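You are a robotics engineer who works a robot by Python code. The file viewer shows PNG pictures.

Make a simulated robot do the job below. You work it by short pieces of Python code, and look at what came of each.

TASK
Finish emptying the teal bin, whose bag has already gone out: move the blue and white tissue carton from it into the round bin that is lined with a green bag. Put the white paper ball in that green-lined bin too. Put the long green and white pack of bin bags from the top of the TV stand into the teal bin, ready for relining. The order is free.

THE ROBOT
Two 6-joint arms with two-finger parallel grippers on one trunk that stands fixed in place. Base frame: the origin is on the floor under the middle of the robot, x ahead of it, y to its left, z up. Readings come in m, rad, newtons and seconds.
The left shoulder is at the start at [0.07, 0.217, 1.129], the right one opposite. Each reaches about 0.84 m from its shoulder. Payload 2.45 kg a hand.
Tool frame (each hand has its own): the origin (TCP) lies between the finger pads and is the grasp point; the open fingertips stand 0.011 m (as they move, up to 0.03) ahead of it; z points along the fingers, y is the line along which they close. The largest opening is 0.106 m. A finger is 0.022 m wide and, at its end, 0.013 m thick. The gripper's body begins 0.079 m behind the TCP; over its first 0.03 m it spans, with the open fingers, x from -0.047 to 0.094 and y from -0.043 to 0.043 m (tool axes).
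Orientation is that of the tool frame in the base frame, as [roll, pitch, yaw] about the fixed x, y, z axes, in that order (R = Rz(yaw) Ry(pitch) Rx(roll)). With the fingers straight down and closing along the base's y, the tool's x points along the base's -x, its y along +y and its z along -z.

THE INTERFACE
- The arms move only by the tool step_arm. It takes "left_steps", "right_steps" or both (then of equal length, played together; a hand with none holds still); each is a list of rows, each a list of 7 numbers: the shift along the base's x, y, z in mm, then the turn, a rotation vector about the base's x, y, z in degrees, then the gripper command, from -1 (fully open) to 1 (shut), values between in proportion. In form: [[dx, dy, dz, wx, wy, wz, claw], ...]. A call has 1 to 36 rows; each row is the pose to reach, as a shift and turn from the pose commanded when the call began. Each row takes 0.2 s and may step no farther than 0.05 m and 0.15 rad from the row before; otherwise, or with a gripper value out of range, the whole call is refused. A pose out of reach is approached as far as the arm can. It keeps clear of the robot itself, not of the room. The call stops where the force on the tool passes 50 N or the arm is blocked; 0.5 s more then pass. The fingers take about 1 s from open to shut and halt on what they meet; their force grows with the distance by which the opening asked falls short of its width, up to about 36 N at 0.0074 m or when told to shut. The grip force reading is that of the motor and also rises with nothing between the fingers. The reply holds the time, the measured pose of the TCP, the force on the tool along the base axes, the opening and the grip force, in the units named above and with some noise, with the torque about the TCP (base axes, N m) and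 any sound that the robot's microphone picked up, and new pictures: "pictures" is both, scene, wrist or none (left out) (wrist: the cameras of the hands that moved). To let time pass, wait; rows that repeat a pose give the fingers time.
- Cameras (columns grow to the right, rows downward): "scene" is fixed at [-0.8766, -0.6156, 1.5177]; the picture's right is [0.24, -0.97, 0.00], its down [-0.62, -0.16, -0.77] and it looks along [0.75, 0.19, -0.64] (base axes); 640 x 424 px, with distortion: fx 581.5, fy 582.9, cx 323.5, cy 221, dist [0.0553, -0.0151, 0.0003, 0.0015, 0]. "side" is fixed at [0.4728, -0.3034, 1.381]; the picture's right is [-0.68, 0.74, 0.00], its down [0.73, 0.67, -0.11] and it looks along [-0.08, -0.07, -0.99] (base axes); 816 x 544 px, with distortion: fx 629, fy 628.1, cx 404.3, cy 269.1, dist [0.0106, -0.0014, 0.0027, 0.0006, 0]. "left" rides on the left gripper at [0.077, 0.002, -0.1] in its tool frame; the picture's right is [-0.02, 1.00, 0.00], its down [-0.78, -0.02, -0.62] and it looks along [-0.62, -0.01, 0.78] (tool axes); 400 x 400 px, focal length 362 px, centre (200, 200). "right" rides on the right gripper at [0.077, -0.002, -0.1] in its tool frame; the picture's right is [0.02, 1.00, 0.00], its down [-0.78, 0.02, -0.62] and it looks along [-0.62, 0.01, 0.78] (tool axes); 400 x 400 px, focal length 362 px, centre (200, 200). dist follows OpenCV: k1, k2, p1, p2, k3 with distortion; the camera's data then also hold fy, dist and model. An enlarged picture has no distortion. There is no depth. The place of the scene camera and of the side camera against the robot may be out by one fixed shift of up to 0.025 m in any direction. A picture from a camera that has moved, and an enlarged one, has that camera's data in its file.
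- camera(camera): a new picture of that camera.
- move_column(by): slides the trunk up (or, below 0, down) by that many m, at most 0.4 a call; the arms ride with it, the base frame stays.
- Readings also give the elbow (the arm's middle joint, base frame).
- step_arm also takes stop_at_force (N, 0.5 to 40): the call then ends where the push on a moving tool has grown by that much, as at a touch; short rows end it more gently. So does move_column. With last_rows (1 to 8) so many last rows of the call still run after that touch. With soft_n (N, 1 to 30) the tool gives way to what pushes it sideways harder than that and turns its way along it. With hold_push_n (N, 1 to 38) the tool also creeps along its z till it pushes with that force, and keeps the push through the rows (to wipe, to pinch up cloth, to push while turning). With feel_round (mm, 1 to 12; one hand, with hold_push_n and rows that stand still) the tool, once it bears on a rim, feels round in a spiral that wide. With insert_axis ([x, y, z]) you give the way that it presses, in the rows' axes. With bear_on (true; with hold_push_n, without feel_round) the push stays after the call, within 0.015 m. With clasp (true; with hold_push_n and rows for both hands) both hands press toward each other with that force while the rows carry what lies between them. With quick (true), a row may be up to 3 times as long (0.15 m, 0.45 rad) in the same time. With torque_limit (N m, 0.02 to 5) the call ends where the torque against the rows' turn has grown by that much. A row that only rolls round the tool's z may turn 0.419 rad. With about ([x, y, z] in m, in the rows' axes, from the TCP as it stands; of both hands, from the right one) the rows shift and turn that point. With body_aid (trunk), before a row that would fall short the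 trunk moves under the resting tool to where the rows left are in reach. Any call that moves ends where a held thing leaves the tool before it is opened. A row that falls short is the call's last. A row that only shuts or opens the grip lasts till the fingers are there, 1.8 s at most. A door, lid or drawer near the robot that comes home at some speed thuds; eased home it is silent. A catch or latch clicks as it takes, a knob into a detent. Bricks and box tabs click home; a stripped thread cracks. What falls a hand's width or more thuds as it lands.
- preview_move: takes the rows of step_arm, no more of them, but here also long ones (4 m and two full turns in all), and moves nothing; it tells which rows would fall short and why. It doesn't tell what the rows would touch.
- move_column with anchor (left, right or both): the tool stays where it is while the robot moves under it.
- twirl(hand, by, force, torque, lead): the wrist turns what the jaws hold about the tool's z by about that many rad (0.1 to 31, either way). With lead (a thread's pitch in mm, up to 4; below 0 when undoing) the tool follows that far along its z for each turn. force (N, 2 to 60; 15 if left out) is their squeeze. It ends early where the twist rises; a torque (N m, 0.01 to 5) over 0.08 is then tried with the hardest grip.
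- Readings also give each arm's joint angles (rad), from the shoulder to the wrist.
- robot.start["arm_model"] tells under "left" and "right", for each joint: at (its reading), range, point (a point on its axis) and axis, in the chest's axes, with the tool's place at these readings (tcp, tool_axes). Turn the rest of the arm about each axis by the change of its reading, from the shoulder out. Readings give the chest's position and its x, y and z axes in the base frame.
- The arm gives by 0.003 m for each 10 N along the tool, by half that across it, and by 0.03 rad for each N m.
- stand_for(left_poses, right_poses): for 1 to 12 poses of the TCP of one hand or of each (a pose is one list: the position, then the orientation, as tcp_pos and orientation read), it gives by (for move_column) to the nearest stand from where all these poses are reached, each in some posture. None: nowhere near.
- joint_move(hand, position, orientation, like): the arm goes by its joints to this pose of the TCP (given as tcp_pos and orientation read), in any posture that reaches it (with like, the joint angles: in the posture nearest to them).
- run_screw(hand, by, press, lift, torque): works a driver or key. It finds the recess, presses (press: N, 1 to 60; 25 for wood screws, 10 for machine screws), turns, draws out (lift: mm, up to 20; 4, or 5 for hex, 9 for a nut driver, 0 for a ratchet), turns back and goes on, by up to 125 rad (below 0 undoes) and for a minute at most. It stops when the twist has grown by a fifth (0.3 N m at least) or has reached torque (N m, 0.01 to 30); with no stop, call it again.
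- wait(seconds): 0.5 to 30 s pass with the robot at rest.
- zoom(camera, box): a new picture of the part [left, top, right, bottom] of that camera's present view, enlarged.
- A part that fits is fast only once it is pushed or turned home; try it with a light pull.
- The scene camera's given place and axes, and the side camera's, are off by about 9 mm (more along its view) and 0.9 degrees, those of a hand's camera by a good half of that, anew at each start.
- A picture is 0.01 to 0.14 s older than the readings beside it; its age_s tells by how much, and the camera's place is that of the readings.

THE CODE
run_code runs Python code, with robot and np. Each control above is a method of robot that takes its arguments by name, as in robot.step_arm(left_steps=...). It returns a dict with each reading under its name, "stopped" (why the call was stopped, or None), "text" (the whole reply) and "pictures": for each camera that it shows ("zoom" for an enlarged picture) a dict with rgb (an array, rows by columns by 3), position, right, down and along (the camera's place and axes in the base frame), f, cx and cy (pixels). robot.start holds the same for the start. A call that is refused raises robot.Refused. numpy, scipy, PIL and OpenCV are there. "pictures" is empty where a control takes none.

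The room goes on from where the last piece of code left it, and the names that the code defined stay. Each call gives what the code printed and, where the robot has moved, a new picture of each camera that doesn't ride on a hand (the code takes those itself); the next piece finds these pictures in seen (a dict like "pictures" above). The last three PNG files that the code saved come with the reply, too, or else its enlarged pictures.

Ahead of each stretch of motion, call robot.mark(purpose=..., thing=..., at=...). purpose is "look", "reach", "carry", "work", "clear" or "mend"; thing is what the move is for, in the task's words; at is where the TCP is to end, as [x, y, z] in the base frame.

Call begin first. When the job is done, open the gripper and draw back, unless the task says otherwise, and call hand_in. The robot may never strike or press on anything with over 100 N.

Request:
begin()

```text
The code runs in /workdir/runs/start0.
clock: 0.0
left_tcp_pos: [0.4225, 0.2158, 0.6469]
left_orientation: [3.141, -0.001, 3.141]
left_contact_force: [0.0, -0.1, 0.1]
left_moment: [0.0, 0.03, 0.01]
left_finger_gap: 0.106
left_grip_force: 0.0
left_joint angles: [0.0, 0.002, 0.0, 1.766, 0.002, -1.766, 0.0]
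left_elbow: [0.1015, 0.2164, 0.8321]
right_tcp_pos: [0.1904, -0.5758, 0.5616]
right_orientation: [3.141, -0.002, -3.14]
right_contact_force: [-0.2, -0.3, 0.0]
right_moment: [0.04, 0.0, 0.03]
right_finger_gap: 0.106
right_grip_force: 0.0
right_joint angles: [-0.859, 1.203, 0.0, 1.395, 1.41, -0.665, -0.269]
right_elbow: [0.0089, -0.4944, 1.036]
trunk travel left (down, up): [-0.602, 0.338]
chest position: [0.0013, -0.0022, 1.1287]
chest axes: [[1.0, -0.0002, -0.0014], [0.0002, 1.0, 0.0014], [0.0014, -0.0014, 1.0]]
at 0 s; pictures: scene, side
```

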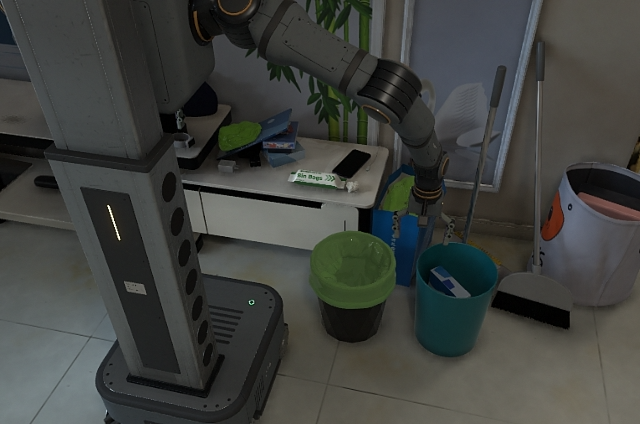

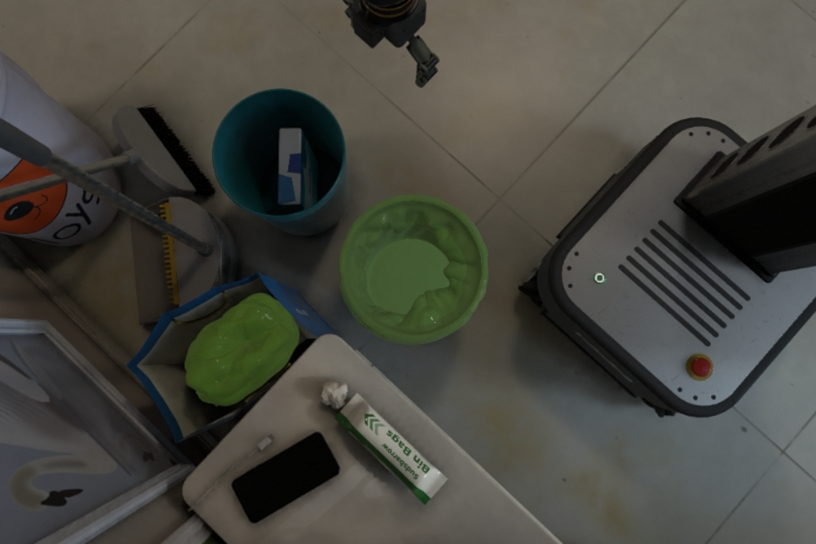

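```python
from PIL import Image
import cv2
print(robot.start.keys())
for k,p in robot.start['pictures'].items():
    print(k,{a:b for a,b in p.items() if a!='rgb'})
print(robot.start['arm_model'])
Z={}
def zoom(name,cam,box):
    r=robot.zoom(camera=cam,box=box)
    p=r['pictures']['zoom']; Z[name]=p
    Image.fromarray(p['rgb']).save(name+'.png')
    print(name,p['rgb'].shape,{a:b for a,b in p.items() if a!='rgb'})
    return p
zoom('s_teal','side',[200,80,360,240])
zoom('s_pack','side',[300,360,460,520])
zoom('c_teal','scene',[395,230,525,360])
```

```text
dict_keys(['stopped', 'text', 'clock', 'left_tcp_pos', 'left_orientation', 'left_contact_force', 'left_moment', 'left_finger_gap', 'left_grip_force', 'left_joint angles', 'left_elbow', 'right_tcp_pos', 'right_orientation', 'right_contact_force', 'right_moment', 'right_finger_gap', 'right_grip_force', 'right_joint angles', 'right_elbow', 'trunk travel left (down, up)', 'chest position', 'chest axes', 'pictures', 'arm_model'])
scene {'position': array([-0.8766, -0.6156,  1.5177]), 'right': array([ 0.2448, -0.9696,  0.    ]), 'down': array([-0.6174, -0.1559, -0.771 ]), 'along': array([ 0.7476,  0.1887, -0.6368]), 'f': 581.5, 'cx': 323.5, 'cy': 221.0, 'fy': 582.9, 'dist': array([ 0.0553, -0.0151,  0.0003,  0.0015,  0.    ]), 'model': 'radial', 'age_s': 0.104}
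right {'position': array([ 0.1118, -0.5775,  0.6641]), 'right': array([-0.0213,  0.9998,  0.0027]), 'down': array([0.7844, 0.015 , 0.6201]), 'along': array([ 0.6198,  0.0153, -0.7845]), 'f': 361.9, 'cx': 200.0, 'cy': 200.0, 'age_s': 0.045}
left {'position': array([0.3468, 0.217 , 0.7467]), 'right': array([0.0221, 0.9998, 0.001 ]), 'down': array([ 0.7839, -0.018 ,  0.6207]), 'along': array([ 0.6205, -0.0129, -0.7841]), 'f': 361.9, 'cx': 200.0, 'cy': 200.0, 'age_s': 0.036}
side {'position': array([ 0.4728, -0.3034,  1.381 ]), 'right': array([-0.6752,  0.7377,  0.    ]), 'down': array([ 0.7335,  0.6713, -0.1066]), 'along': array([-0.0786, -0.0719, -0.9943]), 'f': 629.0, 'cx': 404.3, 'cy': 269.1, 'fy': 628.1, 'dist': array([ 0.0106, -0.0014,  0.0027,  0.0006,  0.    ]), 'model': 'radial', 'age_s': 0.059}
{'left': {'at': [0.00017, 0.0014, 0.0, 1.7661, 0.00175, -1.76592, 0.00035], 'range': [[-1.15192, 2.96706], [-0.40143, 2.56563], [0.0, 0.0], [0.03491, 2.51327], [-2.86234, 2.86234], [-2.00713, 0.95993], [-3.00197, 3.00197]], 'point': [[0.0684, 0.1493, 0.0003], [0.0684, 0.2183, 0.0002], [0.0686, 0.2183, -0.0891], [0.0985, 0.2183, -0.2973], [0.2054, 0.2183, -0.3062], [0.4204, 0.2183, -0.2633], [0.4205, 0.2182, -0.3183]], 'axis': [[0.0, -1.0, 0.0014], [1.0, 0.0, 0.0016], [0.0, 0.0, 0.0], [0.0, -1.0, 0.0001], [-0.9807, 0.0, -0.1956], [-0.0003, -1.0, 0.0018], [-0.0017, 0.0018, 1.0]], 'slides': [False, False, False, False, False, False, False], 'tcp': [0.4208, 0.2179, -0.4803], 'tool_axes': [[-1.0, 0.0, -0.0017], [0.0, 1.0, -0.0018], [0.0017, -0.0018, -1.0]]}, 'right': {'at': [-0.8594, 1.20253, 0.0, 1.39522, 1.41058, -0.66497, -0.26826], 'range': [[-1.15192, 2.96706], [-0.40143, 2.56563], [0.0, 0.0], [0.03491, 2.51327], [-2.86234, 2.86234], [-2.00713, 0.95993], [-3.00197, 3.00197]],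 'point': [[0.0684, -0.146, 0.0007], [0.0684, -0.2151, 0.0008], [0.0441, -0.2984, -0.0201], [0.0067, -0.4928, -0.0912], [0.0569, -0.537, -0.1752], [0.1877, -0.5729, -0.3474], [0.1877, -0.573, -0.4024]], 'axis': [[0.0, -1.0, 0.0014], [-0.6539, 0.0011, 0.7566], [0.0, 0.0, 0.0], [0.7058, -0.3591, 0.6106], [0.5963, -0.1642, -0.7858], [-0.2649, -0.9643, 0.0004], [0.0016, -0.0009, -1.0]], 'slides': [False, False, False, False, False, False, False], 'tcp': [0.188, -0.5731, -0.5644], 'tool_axes': [[-1.0, -0.0002, -0.0016], [-0.0002, 1.0, -0.0009], [0.0016, -0.0009, -1.0]]}}
s_teal (542, 816, 3) {'position': array([ 0.4728, -0.3034,  1.381 ]), 'right': array([-0.6752,  0.7377,  0.    ]), 'down': array([ 0.7335,  0.6713, -0.1066]), 'along': array([-0.0786, -0.0719, -0.9943]), 'f': 2122.9, 'cx': 827.5, 'cy': 640.1, 'age_s': 0.059}
s_pack (542, 816, 3) {'position': array([ 0.4728, -0.3034,  1.381 ]), 'right': array([-0.6752,  0.7377,  0.    ]), 'down': array([ 0.7335,  0.6713, -0.1066]), 'along': array([-0.0786, -0.0719, -0.9943]), 'f': 2141.3, 'cx': 490.6, 'cy': -309.4, 'age_s': 0.059}
c_teal (422, 640, 3) {'position': array([-0.8766, -0.6156,  1.5177]), 'right': array([ 0.2448, -0.9696,  0.    ]), 'down': array([-0.6174, -0.1559, -0.771 ]), 'along': array([ 0.7476,  0.1887, -0.6368]), 'f': 1901.8, 'cx': -123.4, 'cy': -29.3, 'age_s': 0.104}
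at 0 s; pictures: s_teal.png, s_pack.png, c_teal.png
```

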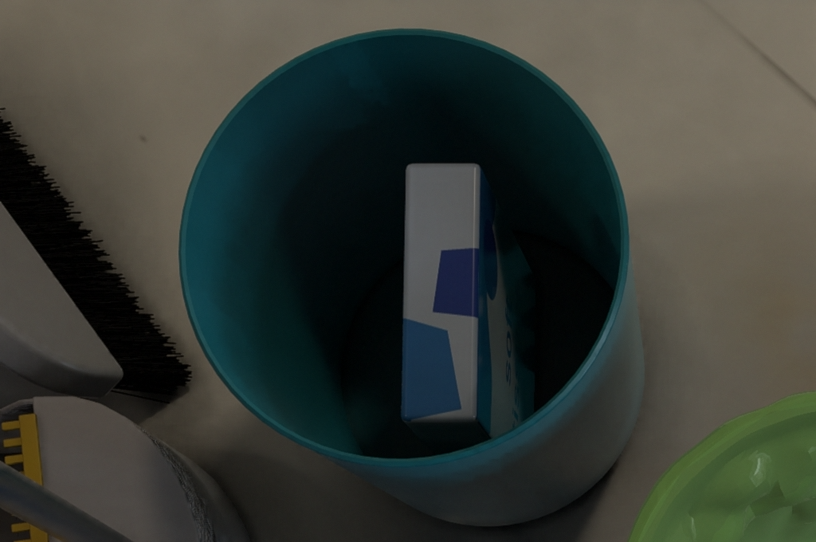

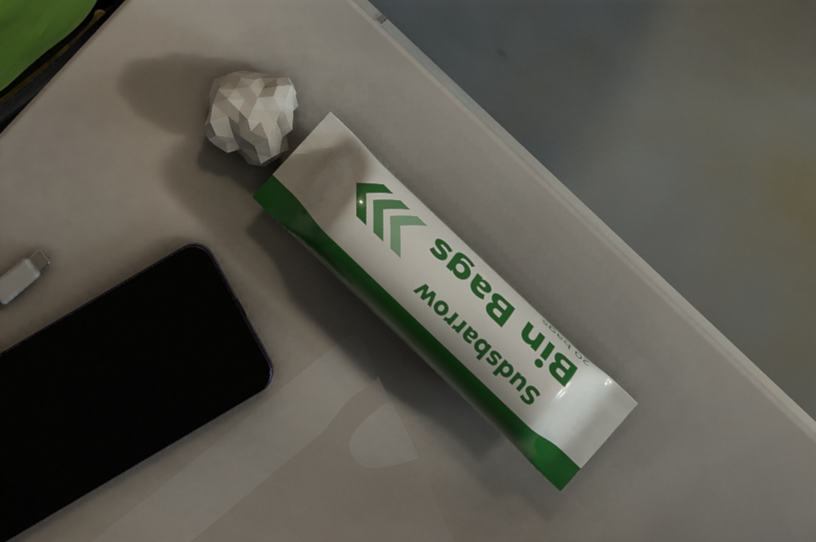

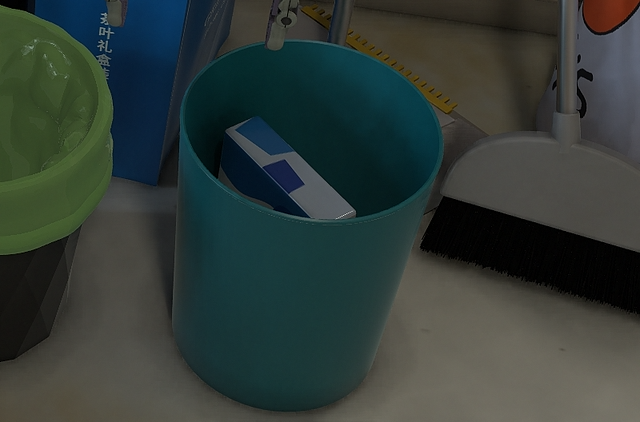

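```python
zoom('c_pack','scene',[280,145,390,215])
zoom('c_green','scene',[290,220,420,350])
zoom('s_green','side',[330,180,500,360])
```

```text
c_pack (422, 640, 3) {'position': array([-0.8766, -0.6156,  1.5177]), 'right': array([ 0.2448, -0.9696,  0.    ]), 'down': array([-0.6174, -0.1559, -0.771 ]), 'along': array([ 0.7476,  0.1887, -0.6368]), 'f': 3384.1, 'cx': 253.2, 'cy': 448.9, 'age_s': 0.104}
c_green (422, 640, 3) {'position': array([-0.8766, -0.6156,  1.5177]), 'right': array([ 0.2448, -0.9696,  0.    ]), 'down': array([-0.6174, -0.1559, -0.771 ]), 'along': array([ 0.7476,  0.1887, -0.6368]), 'f': 1899.4, 'cx': 217.3, 'cy': 3.2, 'age_s': 0.104}
s_green (542, 816, 3) {'position': array([ 0.4728, -0.3034,  1.381 ]), 'right': array([-0.6752,  0.7377,  0.    ]), 'down': array([ 0.7335,  0.6713, -0.1066]), 'along': array([-0.0786, -0.0719, -0.9943]), 'f': 1890.8, 'cx': 375.9, 'cy': 268.4, 'age_s': 0.059}
at 0 s; pictures: c_pack.png, c_green.png, s_green.png
```

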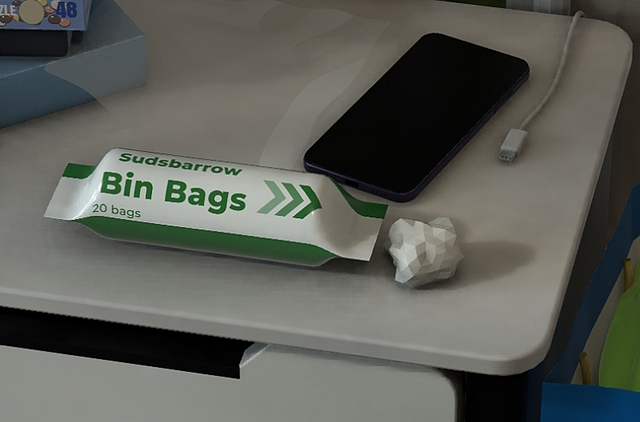

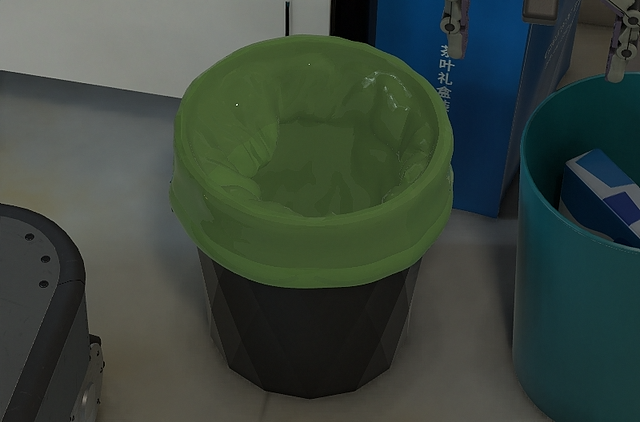

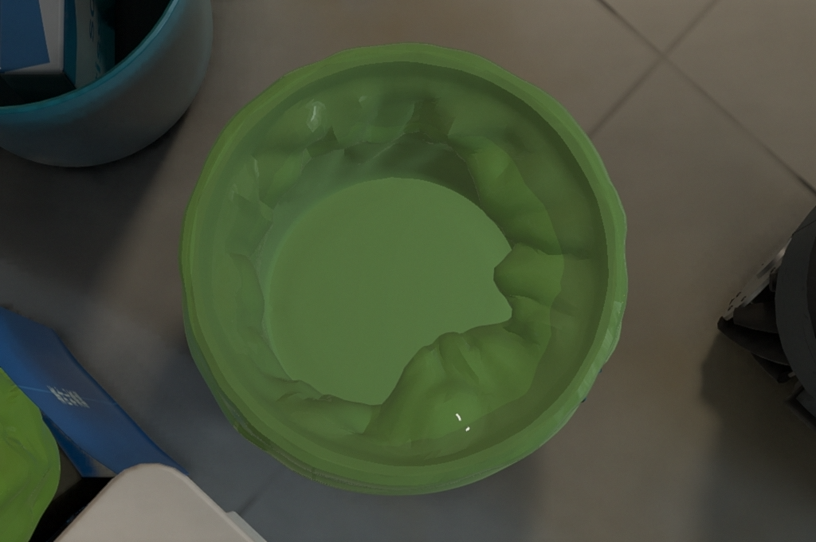

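```python
def show(p,name,s=2,g=0.7):
    a=(255*(p['rgb']/255.)**g).astype(np.uint8)
    Image.fromarray(a).resize((a.shape[1]*s,a.shape[0]*s),Image.LANCZOS).save(name+'.png')
P0=robot.start['pictures']
show(P0['right'],'r0');show(P0['left'],'l0');show(P0['scene'],'sc0')
```

```text
at 0 s; pictures: r0.png, l0.png, sc0.png
```

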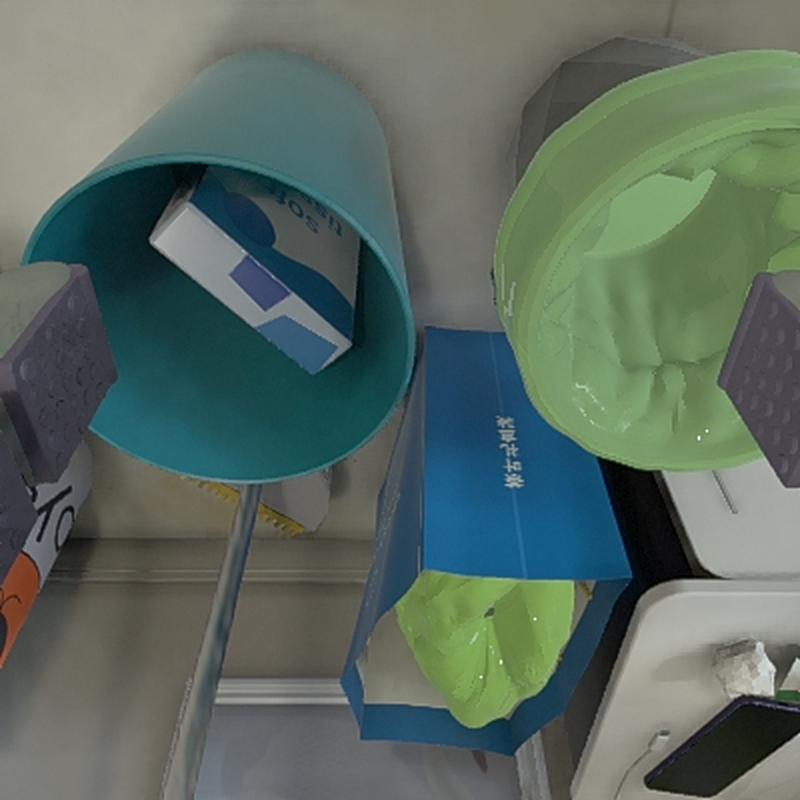

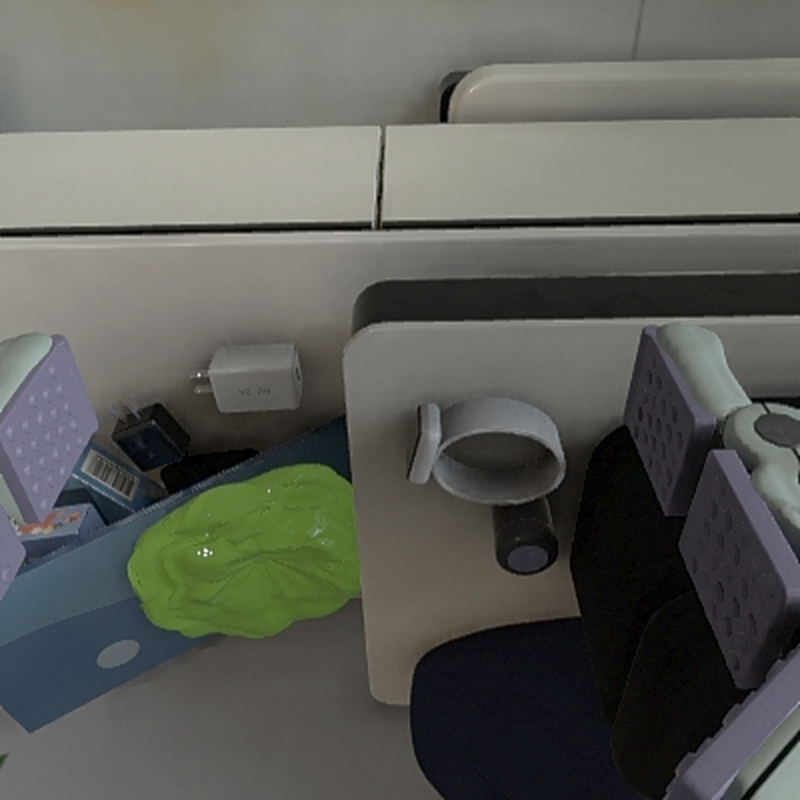

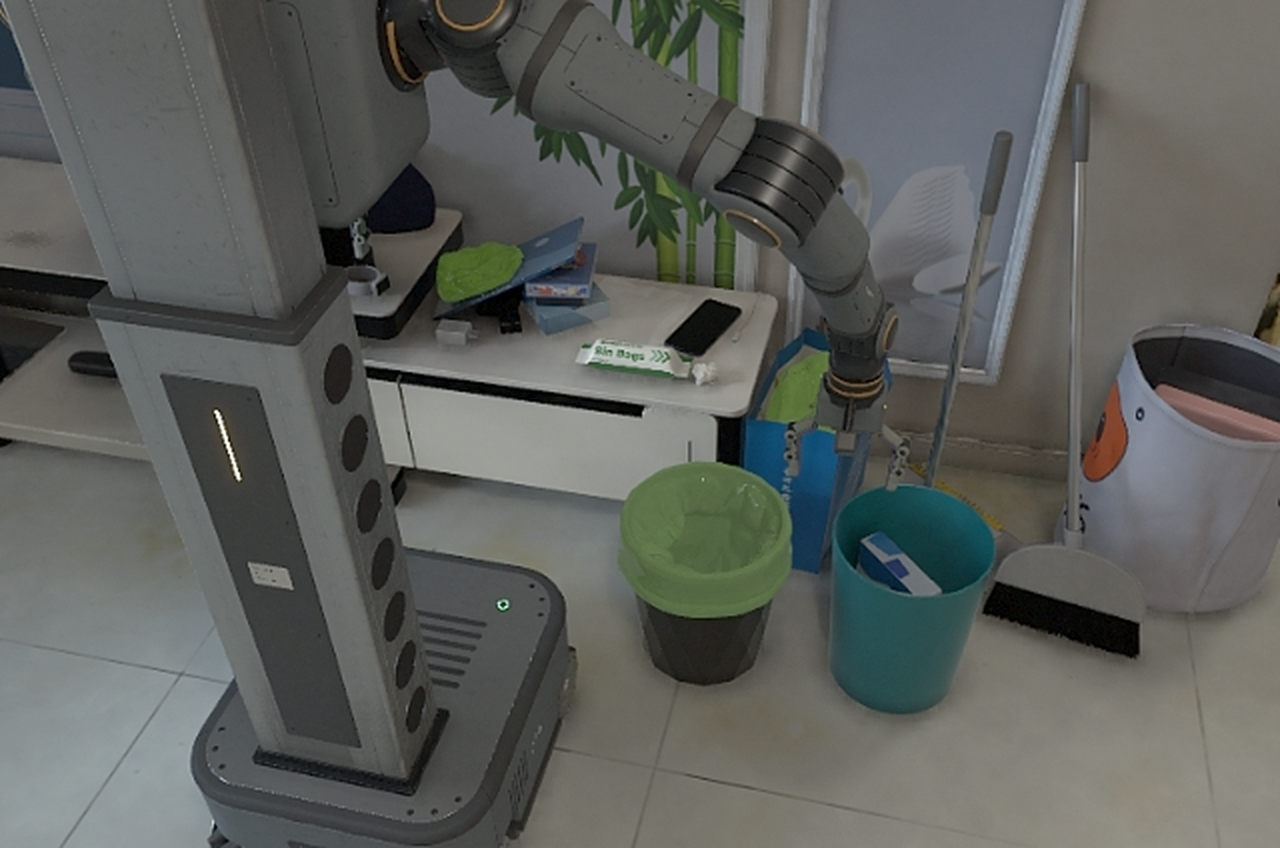

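```python
from scipy.spatial.transform import Rotation as Rot
from scipy.optimize import least_squares
np.set_printoptions(precision=4,suppress=True,linewidth=160)
def ray(p,u,v):
    fx=p['f'];fy=p.get('fy',fx)
    if 'dist' in p:
        K=np.array([[fx,0,p['cx']],[0,fy,p['cy']],[0,0,1.]])
        x,y=cv2.undistortPoints(np.array([[[u,v]]],float),K,np.array(p['dist']))[0,0]
    else: x,y=(u-p['cx'])/fx,(v-p['cy'])/fy
    d=p['along']+x*p['right']+y*p['down']
    return np.array(p['position']),d/np.linalg.norm(d)
def proj(p,X):
    d=np.atleast_2d(X)-p['position']
    c=np.c_[d@p['right'],d@p['down'],d@p['along']]
    fx=p['f'];fy=p.get('fy',fx)
    K=np.array([[fx,0,p['cx']],[0,fy,p['cy']],[0,0,1.]])
    return cv2.projectPoints(c,np.zeros(3),np.zeros(3),K,np.array(p.get('dist',np.zeros(5))))[0][:,0]
def tri(*obs):
    A=np.zeros((3,3));b=np.zeros(3);R=[ray(*o) for o in obs]
    for o,d in R:
        M=np.eye(3)-np.outer(d,d);A+=M;b+=M@o
    X=np.linalg.solve(A,b)
    return X,np.array([np.linalg.norm(np.cross(X-o,d)) for o,d in R])
def onz(p,u,v,z):
    o,d=ray(p,u,v);return o+d*(z-o[2])/d[2]
S,C,R0=Z['s_teal'],Z['c_teal'],P0['right']
for s,c,r in [((476,420),(224,131),(352,344)),((402,420),(257,116),(313,374)),((406,164),(356,212),(150,239)),((479,164),None,(187,201))]:
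    print('SR',tri((S,*s),(R0,r[0]/2,r[1]/2)))
    if c: print('SC',tri((S,*s),(C,*c)))
S,C=Z['s_pack'],Z['c_pack']
for n,s,c in [('pk',(332,112),(369,261)),('pk',(253,196),(387,205)),('pk',(637,403),(44,217)),('pk',(561,490),(67,164)),('ball',(252,117),(425,252)),('usb',(42,258),(506,157))]:
    print(n,tri((S,*s),(C,*c)))
print('ball SR',tri((S,252,117),(R0,745/2,668/2)))
print('usb SR',tri((S,42,258),(R0,663/2,732/2)))
zoom('r_teal','right',[0,60,220,260])
zoom('r_ball','right',[290,280,400,400])
```

```text
SR (array([ 0.4202, -0.6116,  0.2097]), array([0.0059, 0.0059]))
SC (array([ 0.4268, -0.6091,  0.2775]), array([0.0098, 0.0098]))
SR (array([ 0.4487, -0.6424,  0.2096]), array([0.0056, 0.0056]))
SC (array([ 0.4532, -0.6373,  0.2786]), array([0.0094, 0.0094]))
SR (array([ 0.3401, -0.7488,  0.1998]), array([0.0034, 0.0034]))
SC (array([ 0.3509, -0.7332,  0.2784]), array([0.0102, 0.0102]))
SR (array([ 0.3117, -0.7181,  0.2003]), array([0.0031, 0.0031]))
pk (array([ 0.5841, -0.305 ,  0.4185]), array([0.007, 0.007]))
pk (array([ 0.6336, -0.305 ,  0.4217]), array([0.0061, 0.0061]))
pk (array([ 0.5857, -0.1201,  0.4157]), array([0.0059, 0.0059]))
pk (array([ 0.6348, -0.1196,  0.4182]), array([0.0052, 0.0052]))
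ball (array([ 0.611 , -0.3303,  0.4098]), array([0.0076, 0.0076]))
usb (array([ 0.7201, -0.3562,  0.4044]), array([0.0066, 0.0066]))
ball SR (array([ 0.6101, -0.3146,  0.3621]), array([0.011, 0.011]))
usb SR (array([ 0.7272, -0.3436,  0.3516]), array([0.0096, 0.0096]))
r_teal (400, 400, 3) {'position': array([ 0.1118, -0.5775,  0.6641]), 'right': array([-0.0213,  0.9998,  0.0027]), 'down': array([0.7844, 0.015 , 0.6201]), 'along': array([ 0.6198,  0.0153, -0.7845]), 'f': 658.0, 'cx': 363.6, 'cy': 272.7, 'age_s': 0.045}
r_ball (400, 400, 3) {'position': array([ 0.1118, -0.5775,  0.6641]), 'right': array([-0.0213,  0.9998,  0.0027]), 'down': array([0.7844, 0.015 , 0.6201]), 'along': array([ 0.6198,  0.0153, -0.7845]), 'f': 1206.4, 'cx': -266.7, 'cy': -266.7, 'age_s': 0.045}
at 0 s; pictures: r_teal.png, r_ball.png
```

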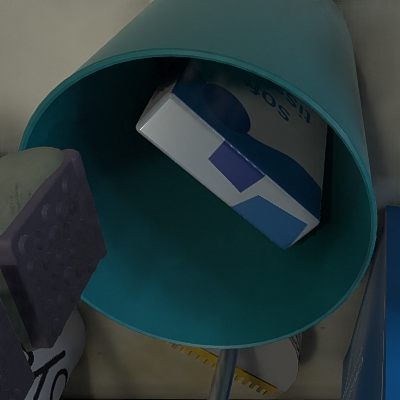

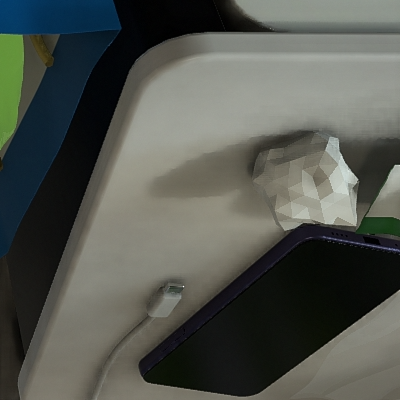

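```python
def zs(name,cam,box,s=1,g=0.65):
    r=robot.zoom(camera=cam,box=box);p=r['pictures']['zoom'];Z[name]=p;show(p,name,s,g);return p
zs('c_fing','scene',[380,185,470,255],2)
zs('s_fing','side',[330,0,466,100])
show(robot.camera(camera='side')['pictures']['side'],'side2',2)
tcp=np.array(robot.start['right_tcp_pos'])
for n in ['c_fing','s_fing']:
    print(n,proj(Z[n],[tcp+[0,.053,-.011],tcp+[0,-.053,-.011],tcp,tcp+[0,0,.079]]))
print(proj(R0,[tcp+[sx*.011,sy*.053,-.011] for sy in(-1,1) for sx in (-1,1)])*2)
```

```text
c_fing [[128.6287 395.4839]
 [391.2786 439.2811]
 [261.764  397.084 ]
 [282.2289 246.3307]]
s_fing [[555.5194 411.8621]
 [249.8064 143.7123]
 [401.478  257.4819]
 [397.3663  99.5952]]
[[105.0616 299.203 ]
 [130.6718 395.6277]
 [690.7958 309.1768]
 [661.1947 403.5908]]
at 0 s; pictures: c_fing.png, s_fing.png, side2.png
```

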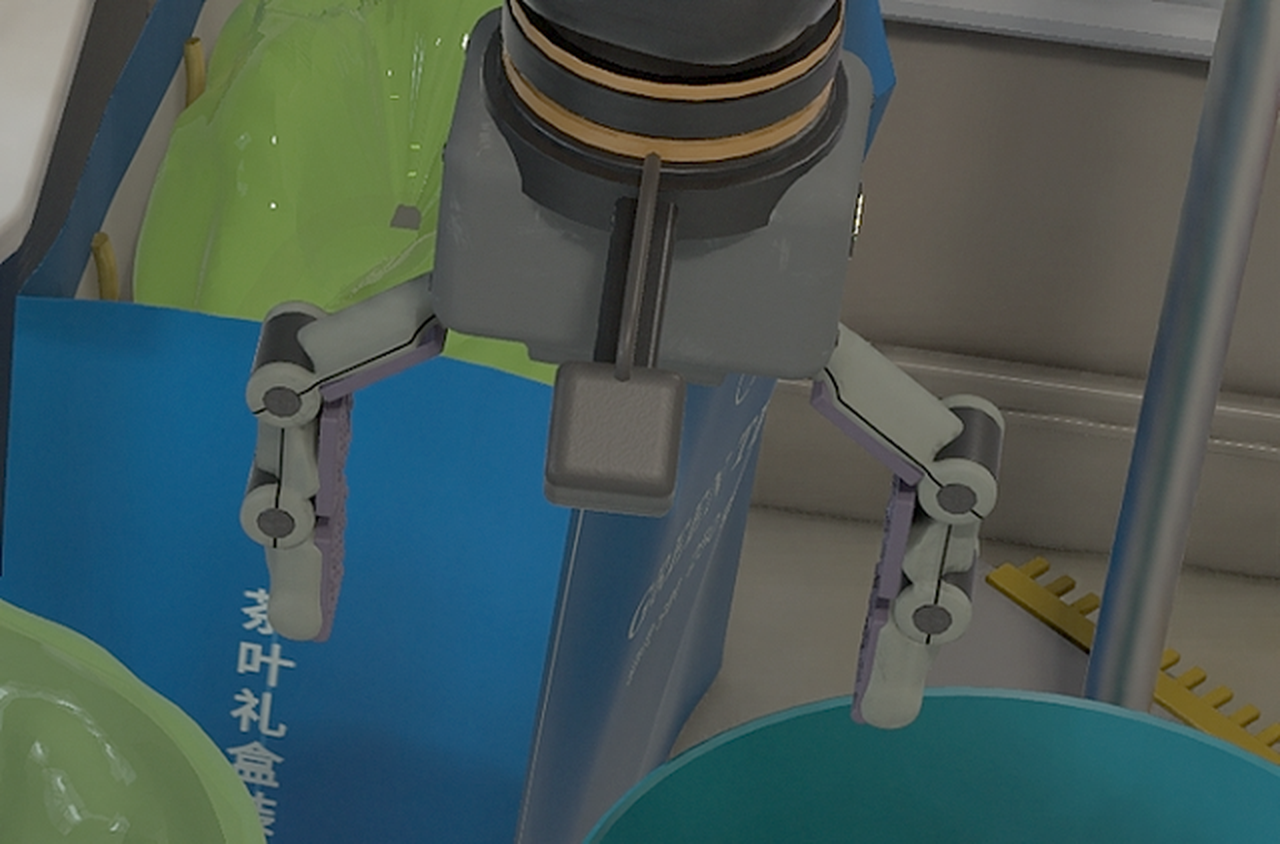

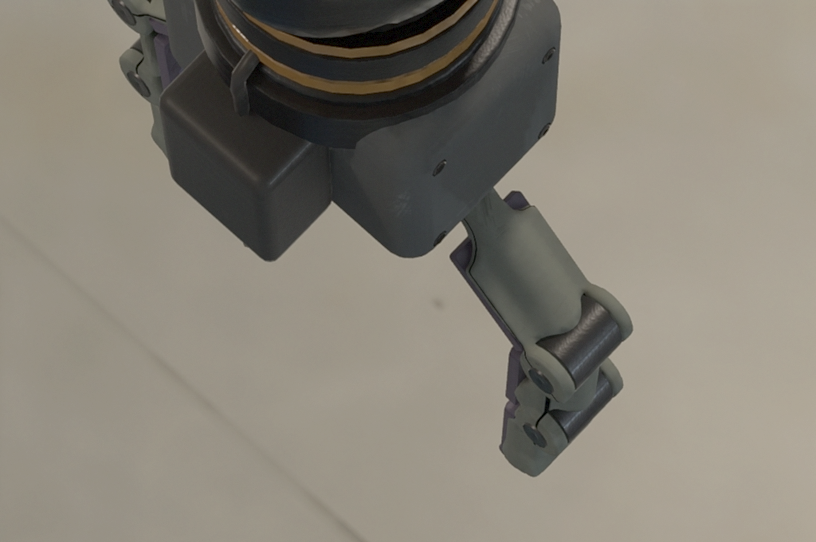

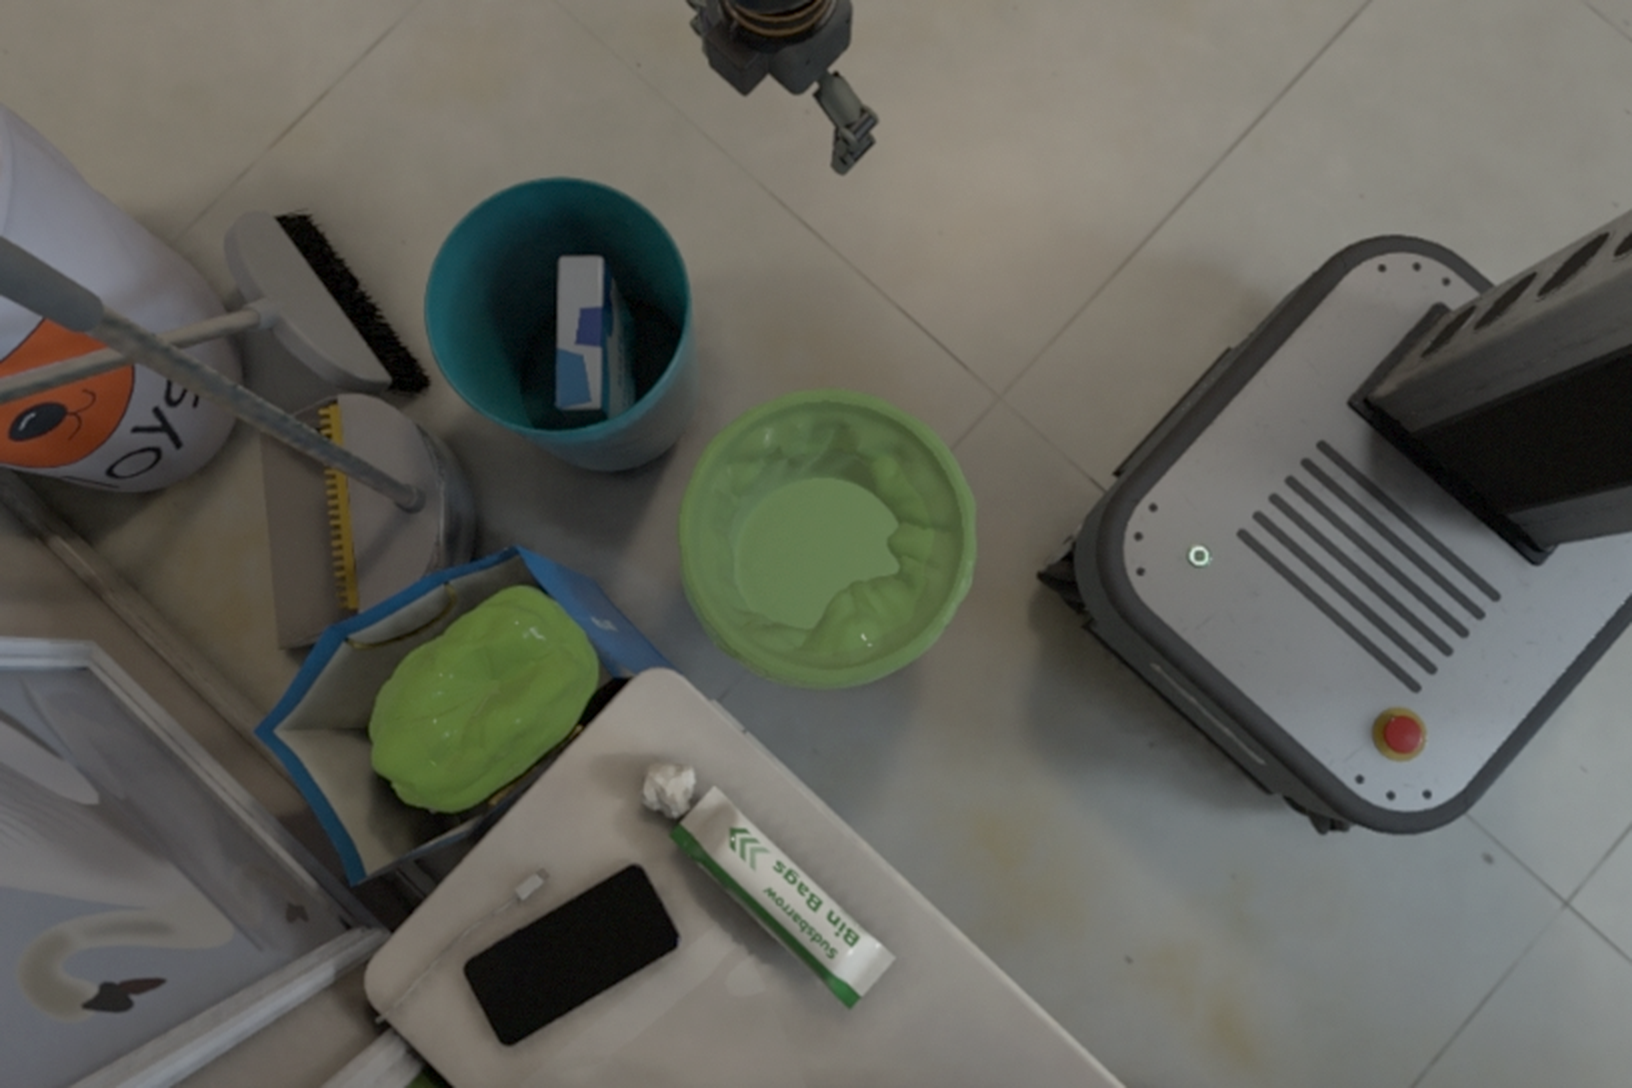

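```python
zs('c_base','scene',[170,260,350,424],2)
zs('s_base','side',[540,110,780,420],2)
zs('c_bag','scene',[350,150,480,300],2)
```

```text
at 0 s; pictures: c_base.png, s_base.png, c_bag.png
```

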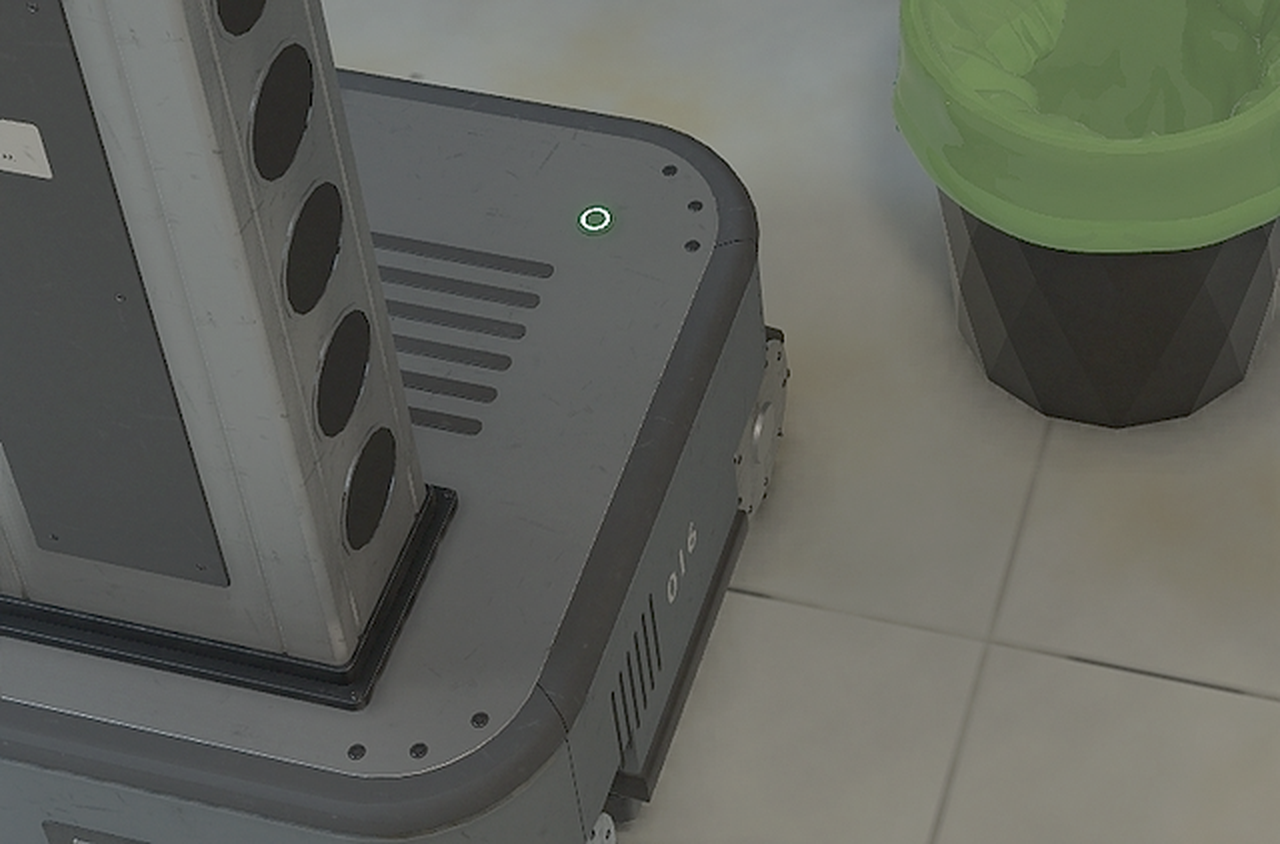

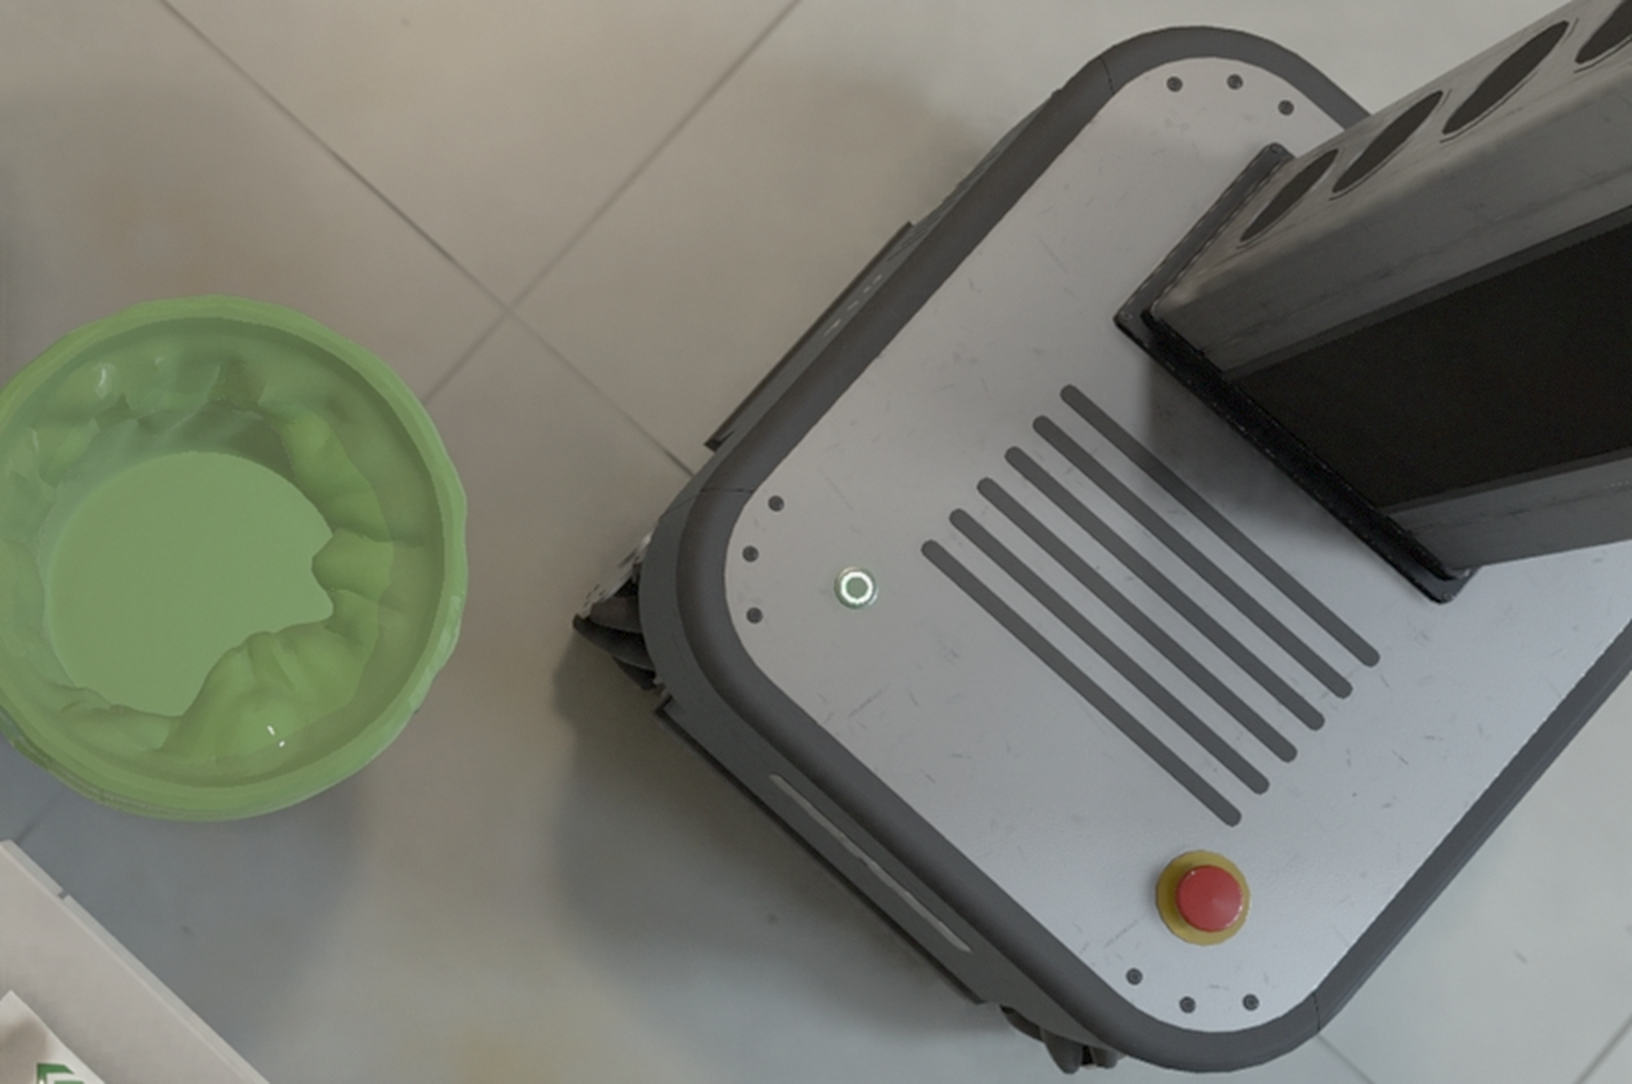

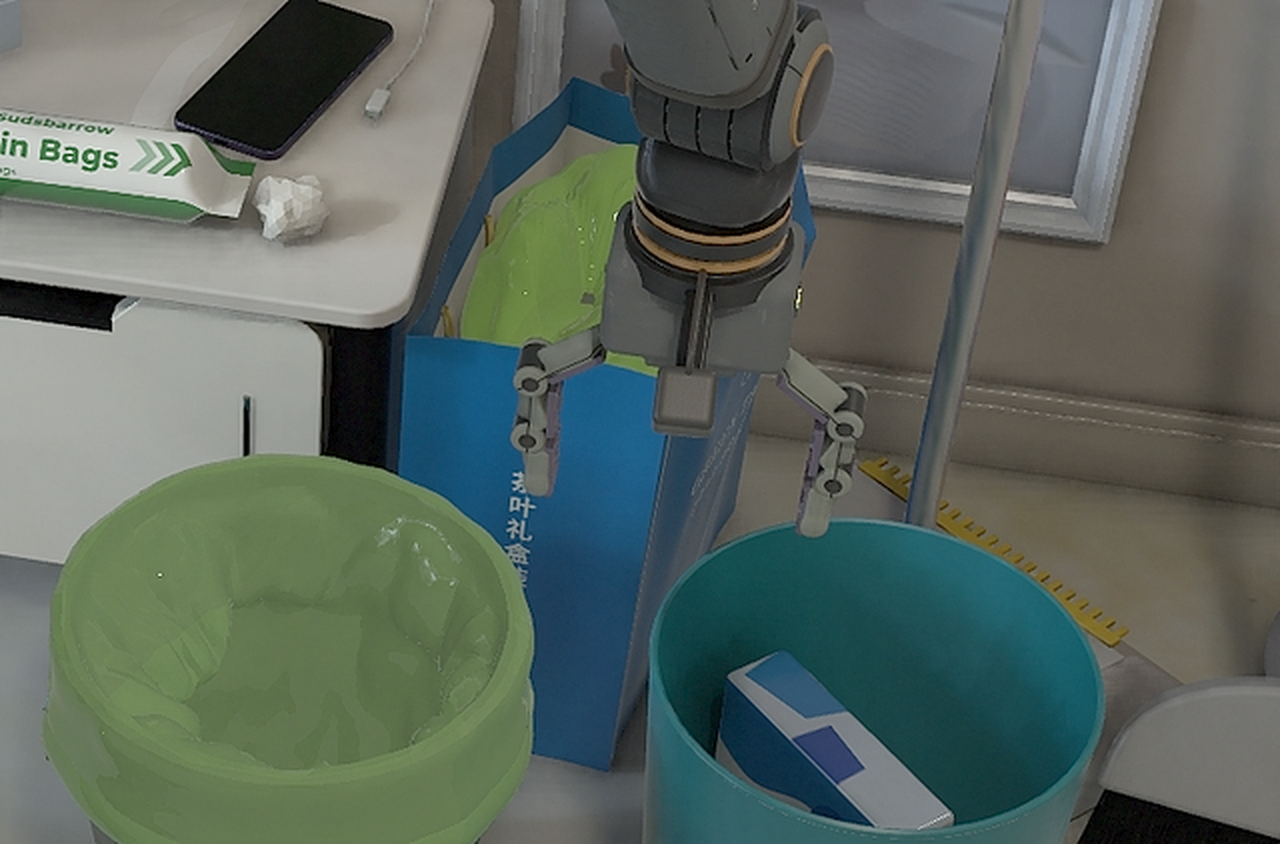

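```python
CAMS=['scene','side','right']
def cam_of(n): return {'c':'scene','s':'side','r':'right'}[n[0]]
Z['r0']=P0['right'];Z['s0']=P0['side'];Z['c0']=P0['scene']
def corr(p,x):
    q=dict(p);A=np.c_[p['right'],p['down'],p['along']]
    U,_,Vt=np.linalg.svd(A);A=U@Vt
    B=A@Rot.from_rotvec(x[3:6]).as_matrix()
    q['position']=np.array(p['position'])+A@x[:3];q['right'],q['down'],q['along']=B.T
    return q
def h(u,v): return ((u+.5)/2-.5,(v+.5)/2-.5)
OBS={}
def add(n,**k): OBS.setdefault(n,{}).update(k)
for i,(c,s) in enumerate([((669,171),(754,615)),((695,206),(750,553)),((692,246),(775,503)),((480,719),(1174,84)),((418,750),(1234,82)),((357,751),(1286,107))]):
    add('b%d'%i,c_base=h(*c),s_base=h(*s))
add('led',c_base=h(595,218),s_base=h(856,587))
add('tile',c_base=h(990,641),s_base=h(509,310))
add('bagfl',c_bag=h(610,771),r0=h(425,326))
add('bag1',s0=h(517,548),r0=h(423,571))
add('bag2',c_bag=h(406,337),r0=h(632,578))
add('bag3',c_bag=h(575,78),s0=h(351,885),r0=h(513,754))
add('bag4',s0=h(257,732),r0=h(361,739))
add('k0',s_teal=(477,421),c_teal=(224,131),r_teal=(320,222))
add('k1',s_teal=(402,421),c_teal=(257,116),r_teal=(285,249))
add('k2',s_teal=(405,164),c_teal=(356,212),r_teal=(136,127))
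add('k3',s_teal=(480,164),r_teal=(170,92))
add('pu0',s_teal=(441,251),c_teal=(304,184),r_teal=(208,157))
add('pu1',s_teal=(433,311),c_teal=(285,160),r_teal=(240,192))
add('p0',s_pack=(332,112),c_pack=(369,261),r_ball=(394,165))
add('p1',s_pack=(253,196),c_pack=(387,205))
add('p2',s_pack=(637,403),c_pack=(44,217))
add('p3',s_pack=(561,490),c_pack=(67,164))
add('usb',s_pack=(44,257),c_pack=(506,157),r_ball=(174,284))
add('ball',s_pack=(252,117),c_pack=(425,252),r_ball=(306,181))
add('j1p',c_fing=h(282,402),s_fing=(541,380));add('j2p',c_fing=h(275,522),s_fing=(535,434))
add('j1m',c_fing=h(958,498),s_fing=(123,10));add('j2m',c_fing=h(932,620),s_fing=(141,84))
add('t_pm',c_fing=h(328,640),r0=h(757,273));add('t_mm',c_fing=h(853,718),r0=h(87,267))
add('t_pp',r0=h(720,381));add('t_mp',r0=h(117,375))
tcp0=np.array(robot.start['right_tcp_pos'])
EXTRA=[]
def solve():
    names=list(OBS)
    X0=[]
    for n in names:
        o=OBS[n]
        X0.append(tri(*[(Z[k],*v) for k,v in o.items()])[0] if len(o)>1 and not n.startswith('t_') else tcp0+[0,0,-.011])
    def res(x):
        cx={c:x[6*i:6*i+6] for i,c in enumerate(CAMS)};sh=x[18:21]
        X=dict(zip(names,x[21:].reshape(-1,3)));r=[]
        Q={k:corr(Z[k],cx[cam_of(k)]) for k in set(sum([list(o) for o in OBS.values()],[]))}
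        for n in names:
            for k,uv in OBS[n].items():
                sig=Z[k]['f']*(0.002 if k[0]=='r' else 0.0007)*(3 if n=='ball' or n.startswith('bag') else 1)
                r+=list((proj(Q[k],X[n])[0]-uv)/sig)
        for c in CAMS:
            p=P0[c];A=np.c_[p['right'],p['down'],p['along']]
            if c=='right': r+=list(cx[c][:3]/[.004,.004,.008])+list(cx[c][3:]/.007)
            else: r+=list((cx[c][:3]-A.T@sh)/[.007,.007,.014])+list(cx[c][3:]/.012)
        r+=list(sh/.012)
        r+=[X['tile'][2]/.001,X['bagfl'][2]/.002]
        for i in range(1,6): r.append((X['b%d'%i][2]-X['b0'][2])/.001)
        for i,s in enumerate([(1134,976),(1187,1004),(1250,1002)]):
            r+=list((proj(Q['s_base'],X['b%d'%i]*[1,-1,1])[0]-h(*s))/3)
        for i in range(3): r.append((X['b%d'%i][1]-X['b%d'%(5-i)][1])/.001)
        for j in('j1','j2'):
            a,b=X[j+'p']-tcp0,X[j+'m']-tcp0
            r+=[(a[0]+.011)/.0015,(b[0]+.011)/.0015,(a[1]+b[1])/.001,(a[2]-b[2])/.001]
        for n,sy,sx in[('t_pm',1,-1),('t_mm',-1,-1),('t_pp',1,1),('t_mp',-1,1)]:
            r+=list((X[n]-tcp0-[sx*.0105,sy*.053,-.011])/[.001,.001,.0015])
        for f in EXTRA: r+=list(f(X))
        return np.array(r)
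    s=least_squares(res,np.r_[np.zeros(21),np.ravel(X0)],loss='soft_l1',x_scale=0.01)
    global CX,PT
    CX={c:s.x[6*i:6*i+6] for i,c in enumerate(CAMS)};PT=dict(zip(names,s.x[21:].reshape(-1,3)))
    print('cost',s.cost,len(s.fun),np.abs(s.fun).max(),'shift',s.x[18:21])
    for c in CAMS: print(c,CX[c][:3],np.degrees(CX[c][3:]))
    for n in names: print(n,PT[n],[np.round(proj(Q_(k),PT[n])[0]-uv,1).tolist() for k,uv in OBS[n].items()])
def Q_(k): return corr(Z[k],CX[cam_of(k)])
solve()
```

```text
cost 94.93501926345249 203 11.49936845759482 shift [-0.0353 -0.0122  0.008 ]
scene [ 0.057   0.0145 -0.0439] [-0.9034 -3.1055  0.2247]
side [ 0.037  -0.0365  0.0018] [-1.4139 -0.2763 -2.4843]
right [-0.0094  0.0034  0.0135] [ 0.2813  2.6071 -0.715 ]
b0 [ 0.1668 -0.1348  0.2541] [[-0.9, 0.6], [0.2, 0.9]]
b1 [ 0.1455 -0.1586  0.2543] [[-1.0, 0.4], [-0.1, 1.0]]
b2 [ 0.1174 -0.1687  0.2544] [[0.2, 0.3], [-0.8, -0.1]]
b3 [-0.191  -0.1723  0.2537] [[-1.0, -0.5], [0.2, 0.1]]
b4 [-0.2143 -0.1515  0.2538] [[0.4, -0.4], [-0.1, -0.7]]
b5 [-0.2232 -0.1233  0.2542] [[0.2, -0.0], [-0.4, -0.5]]
led [ 0.1201 -0.1093  0.2587] [[-0.2, -0.0], [-0.1, -0.0]]
tile [ 0.0782 -0.3437 -0.0004] [[-0.4, -0.8], [-0.0, -0.5]]
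bagfl [ 0.5344 -0.516   0.0001] [[-0.2, 0.9], [-0.1, 0.5]]
bag1 [ 0.5402 -0.5336  0.3199] [[-0.4, -0.2], [1.1, -0.4]]
bag2 [ 0.5553 -0.3746  0.3122] [[0.1, -0.3], [0.0, -0.2]]
bag3 [ 0.8319 -0.4271  0.3143] [[3.3, 1.2], [1.1, 0.6], [-2.1, 1.7]]
bag4 [ 0.8029 -0.5768  0.3114] [[0.4, 0.3], [-1.8, 0.4]]
k0 [ 0.4052 -0.5901  0.2312] [[-0.6, -0.1], [0.1, -0.6], [0.5, -0.9]]
k1 [ 0.4338 -0.6185  0.2301] [[1.5, 0.6], [1.0, -0.2], [-0.8, 0.3]]
k2 [ 0.3326 -0.7209  0.2303] [[0.9, 1.3], [0.1, -0.6], [-2.8, -0.3]]
k3 [ 0.3036 -0.6908  0.2358] [[-0.6, -0.4], [0.7, -0.2]]
pu0 [ 0.3527 -0.6714  0.2326] [[0.3, 0.2], [-0.1, 0.0], [-0.4, 0.1]]
pu1 [ 0.3795 -0.6503  0.2333] [[-0.1, 0.3], [-0.4, -0.9], [-0.5, -0.9]]
p0 [ 0.5539 -0.2742  0.3812] [[-2.6, -0.1], [-0.3, 1.5], [10.2, -0.6]]
p1 [ 0.6051 -0.2719  0.3841] [[0.2, 0.1], [0.7, -0.0]]
p2 [ 0.5465 -0.0825  0.3853] [[-0.5, -0.3], [-2.6, -0.2]]
p3 [ 0.5981 -0.0798  0.3859] [[-0.3, -0.1], [-1.0, -0.1]]
usb [ 0.6996 -0.3207  0.3567] [[-0.1, 0.2], [2.1, 4.5], [1.9, 0.9]]
ball [ 0.5832 -0.2988  0.3702] [[-2.5, -0.4], [-0.9, 1.5], [4.9, -1.3]]
j1p [ 0.1802 -0.5089  0.6091] [[0.6, 1.4], [0.8, 0.7]]
j2p [ 0.1805 -0.5095  0.5758] [[2.2, 3.0], [0.3, 0.3]]
j1m [ 0.1856 -0.6432  0.6084] [[-0.3, -1.5], [1.3, -0.7]]
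j2m [ 0.1856 -0.6416  0.575 ] [[0.1, -0.6], [0.4, -1.6]]
t_pm [ 0.1763 -0.5215  0.5508] [[-0.0, 0.7], [-0.1, 0.2]]
t_mm [ 0.1796 -0.6297  0.5511] [[2.2, -1.0], [0.2, -0.1]]
t_pp [ 0.1986 -0.5201  0.5505] [[-0.2, 0.1]]
t_mp [ 0.2009 -0.629   0.5508] [[0.0, -0.0]]
at 0 s; pictures: none, as the robot has not moved
```

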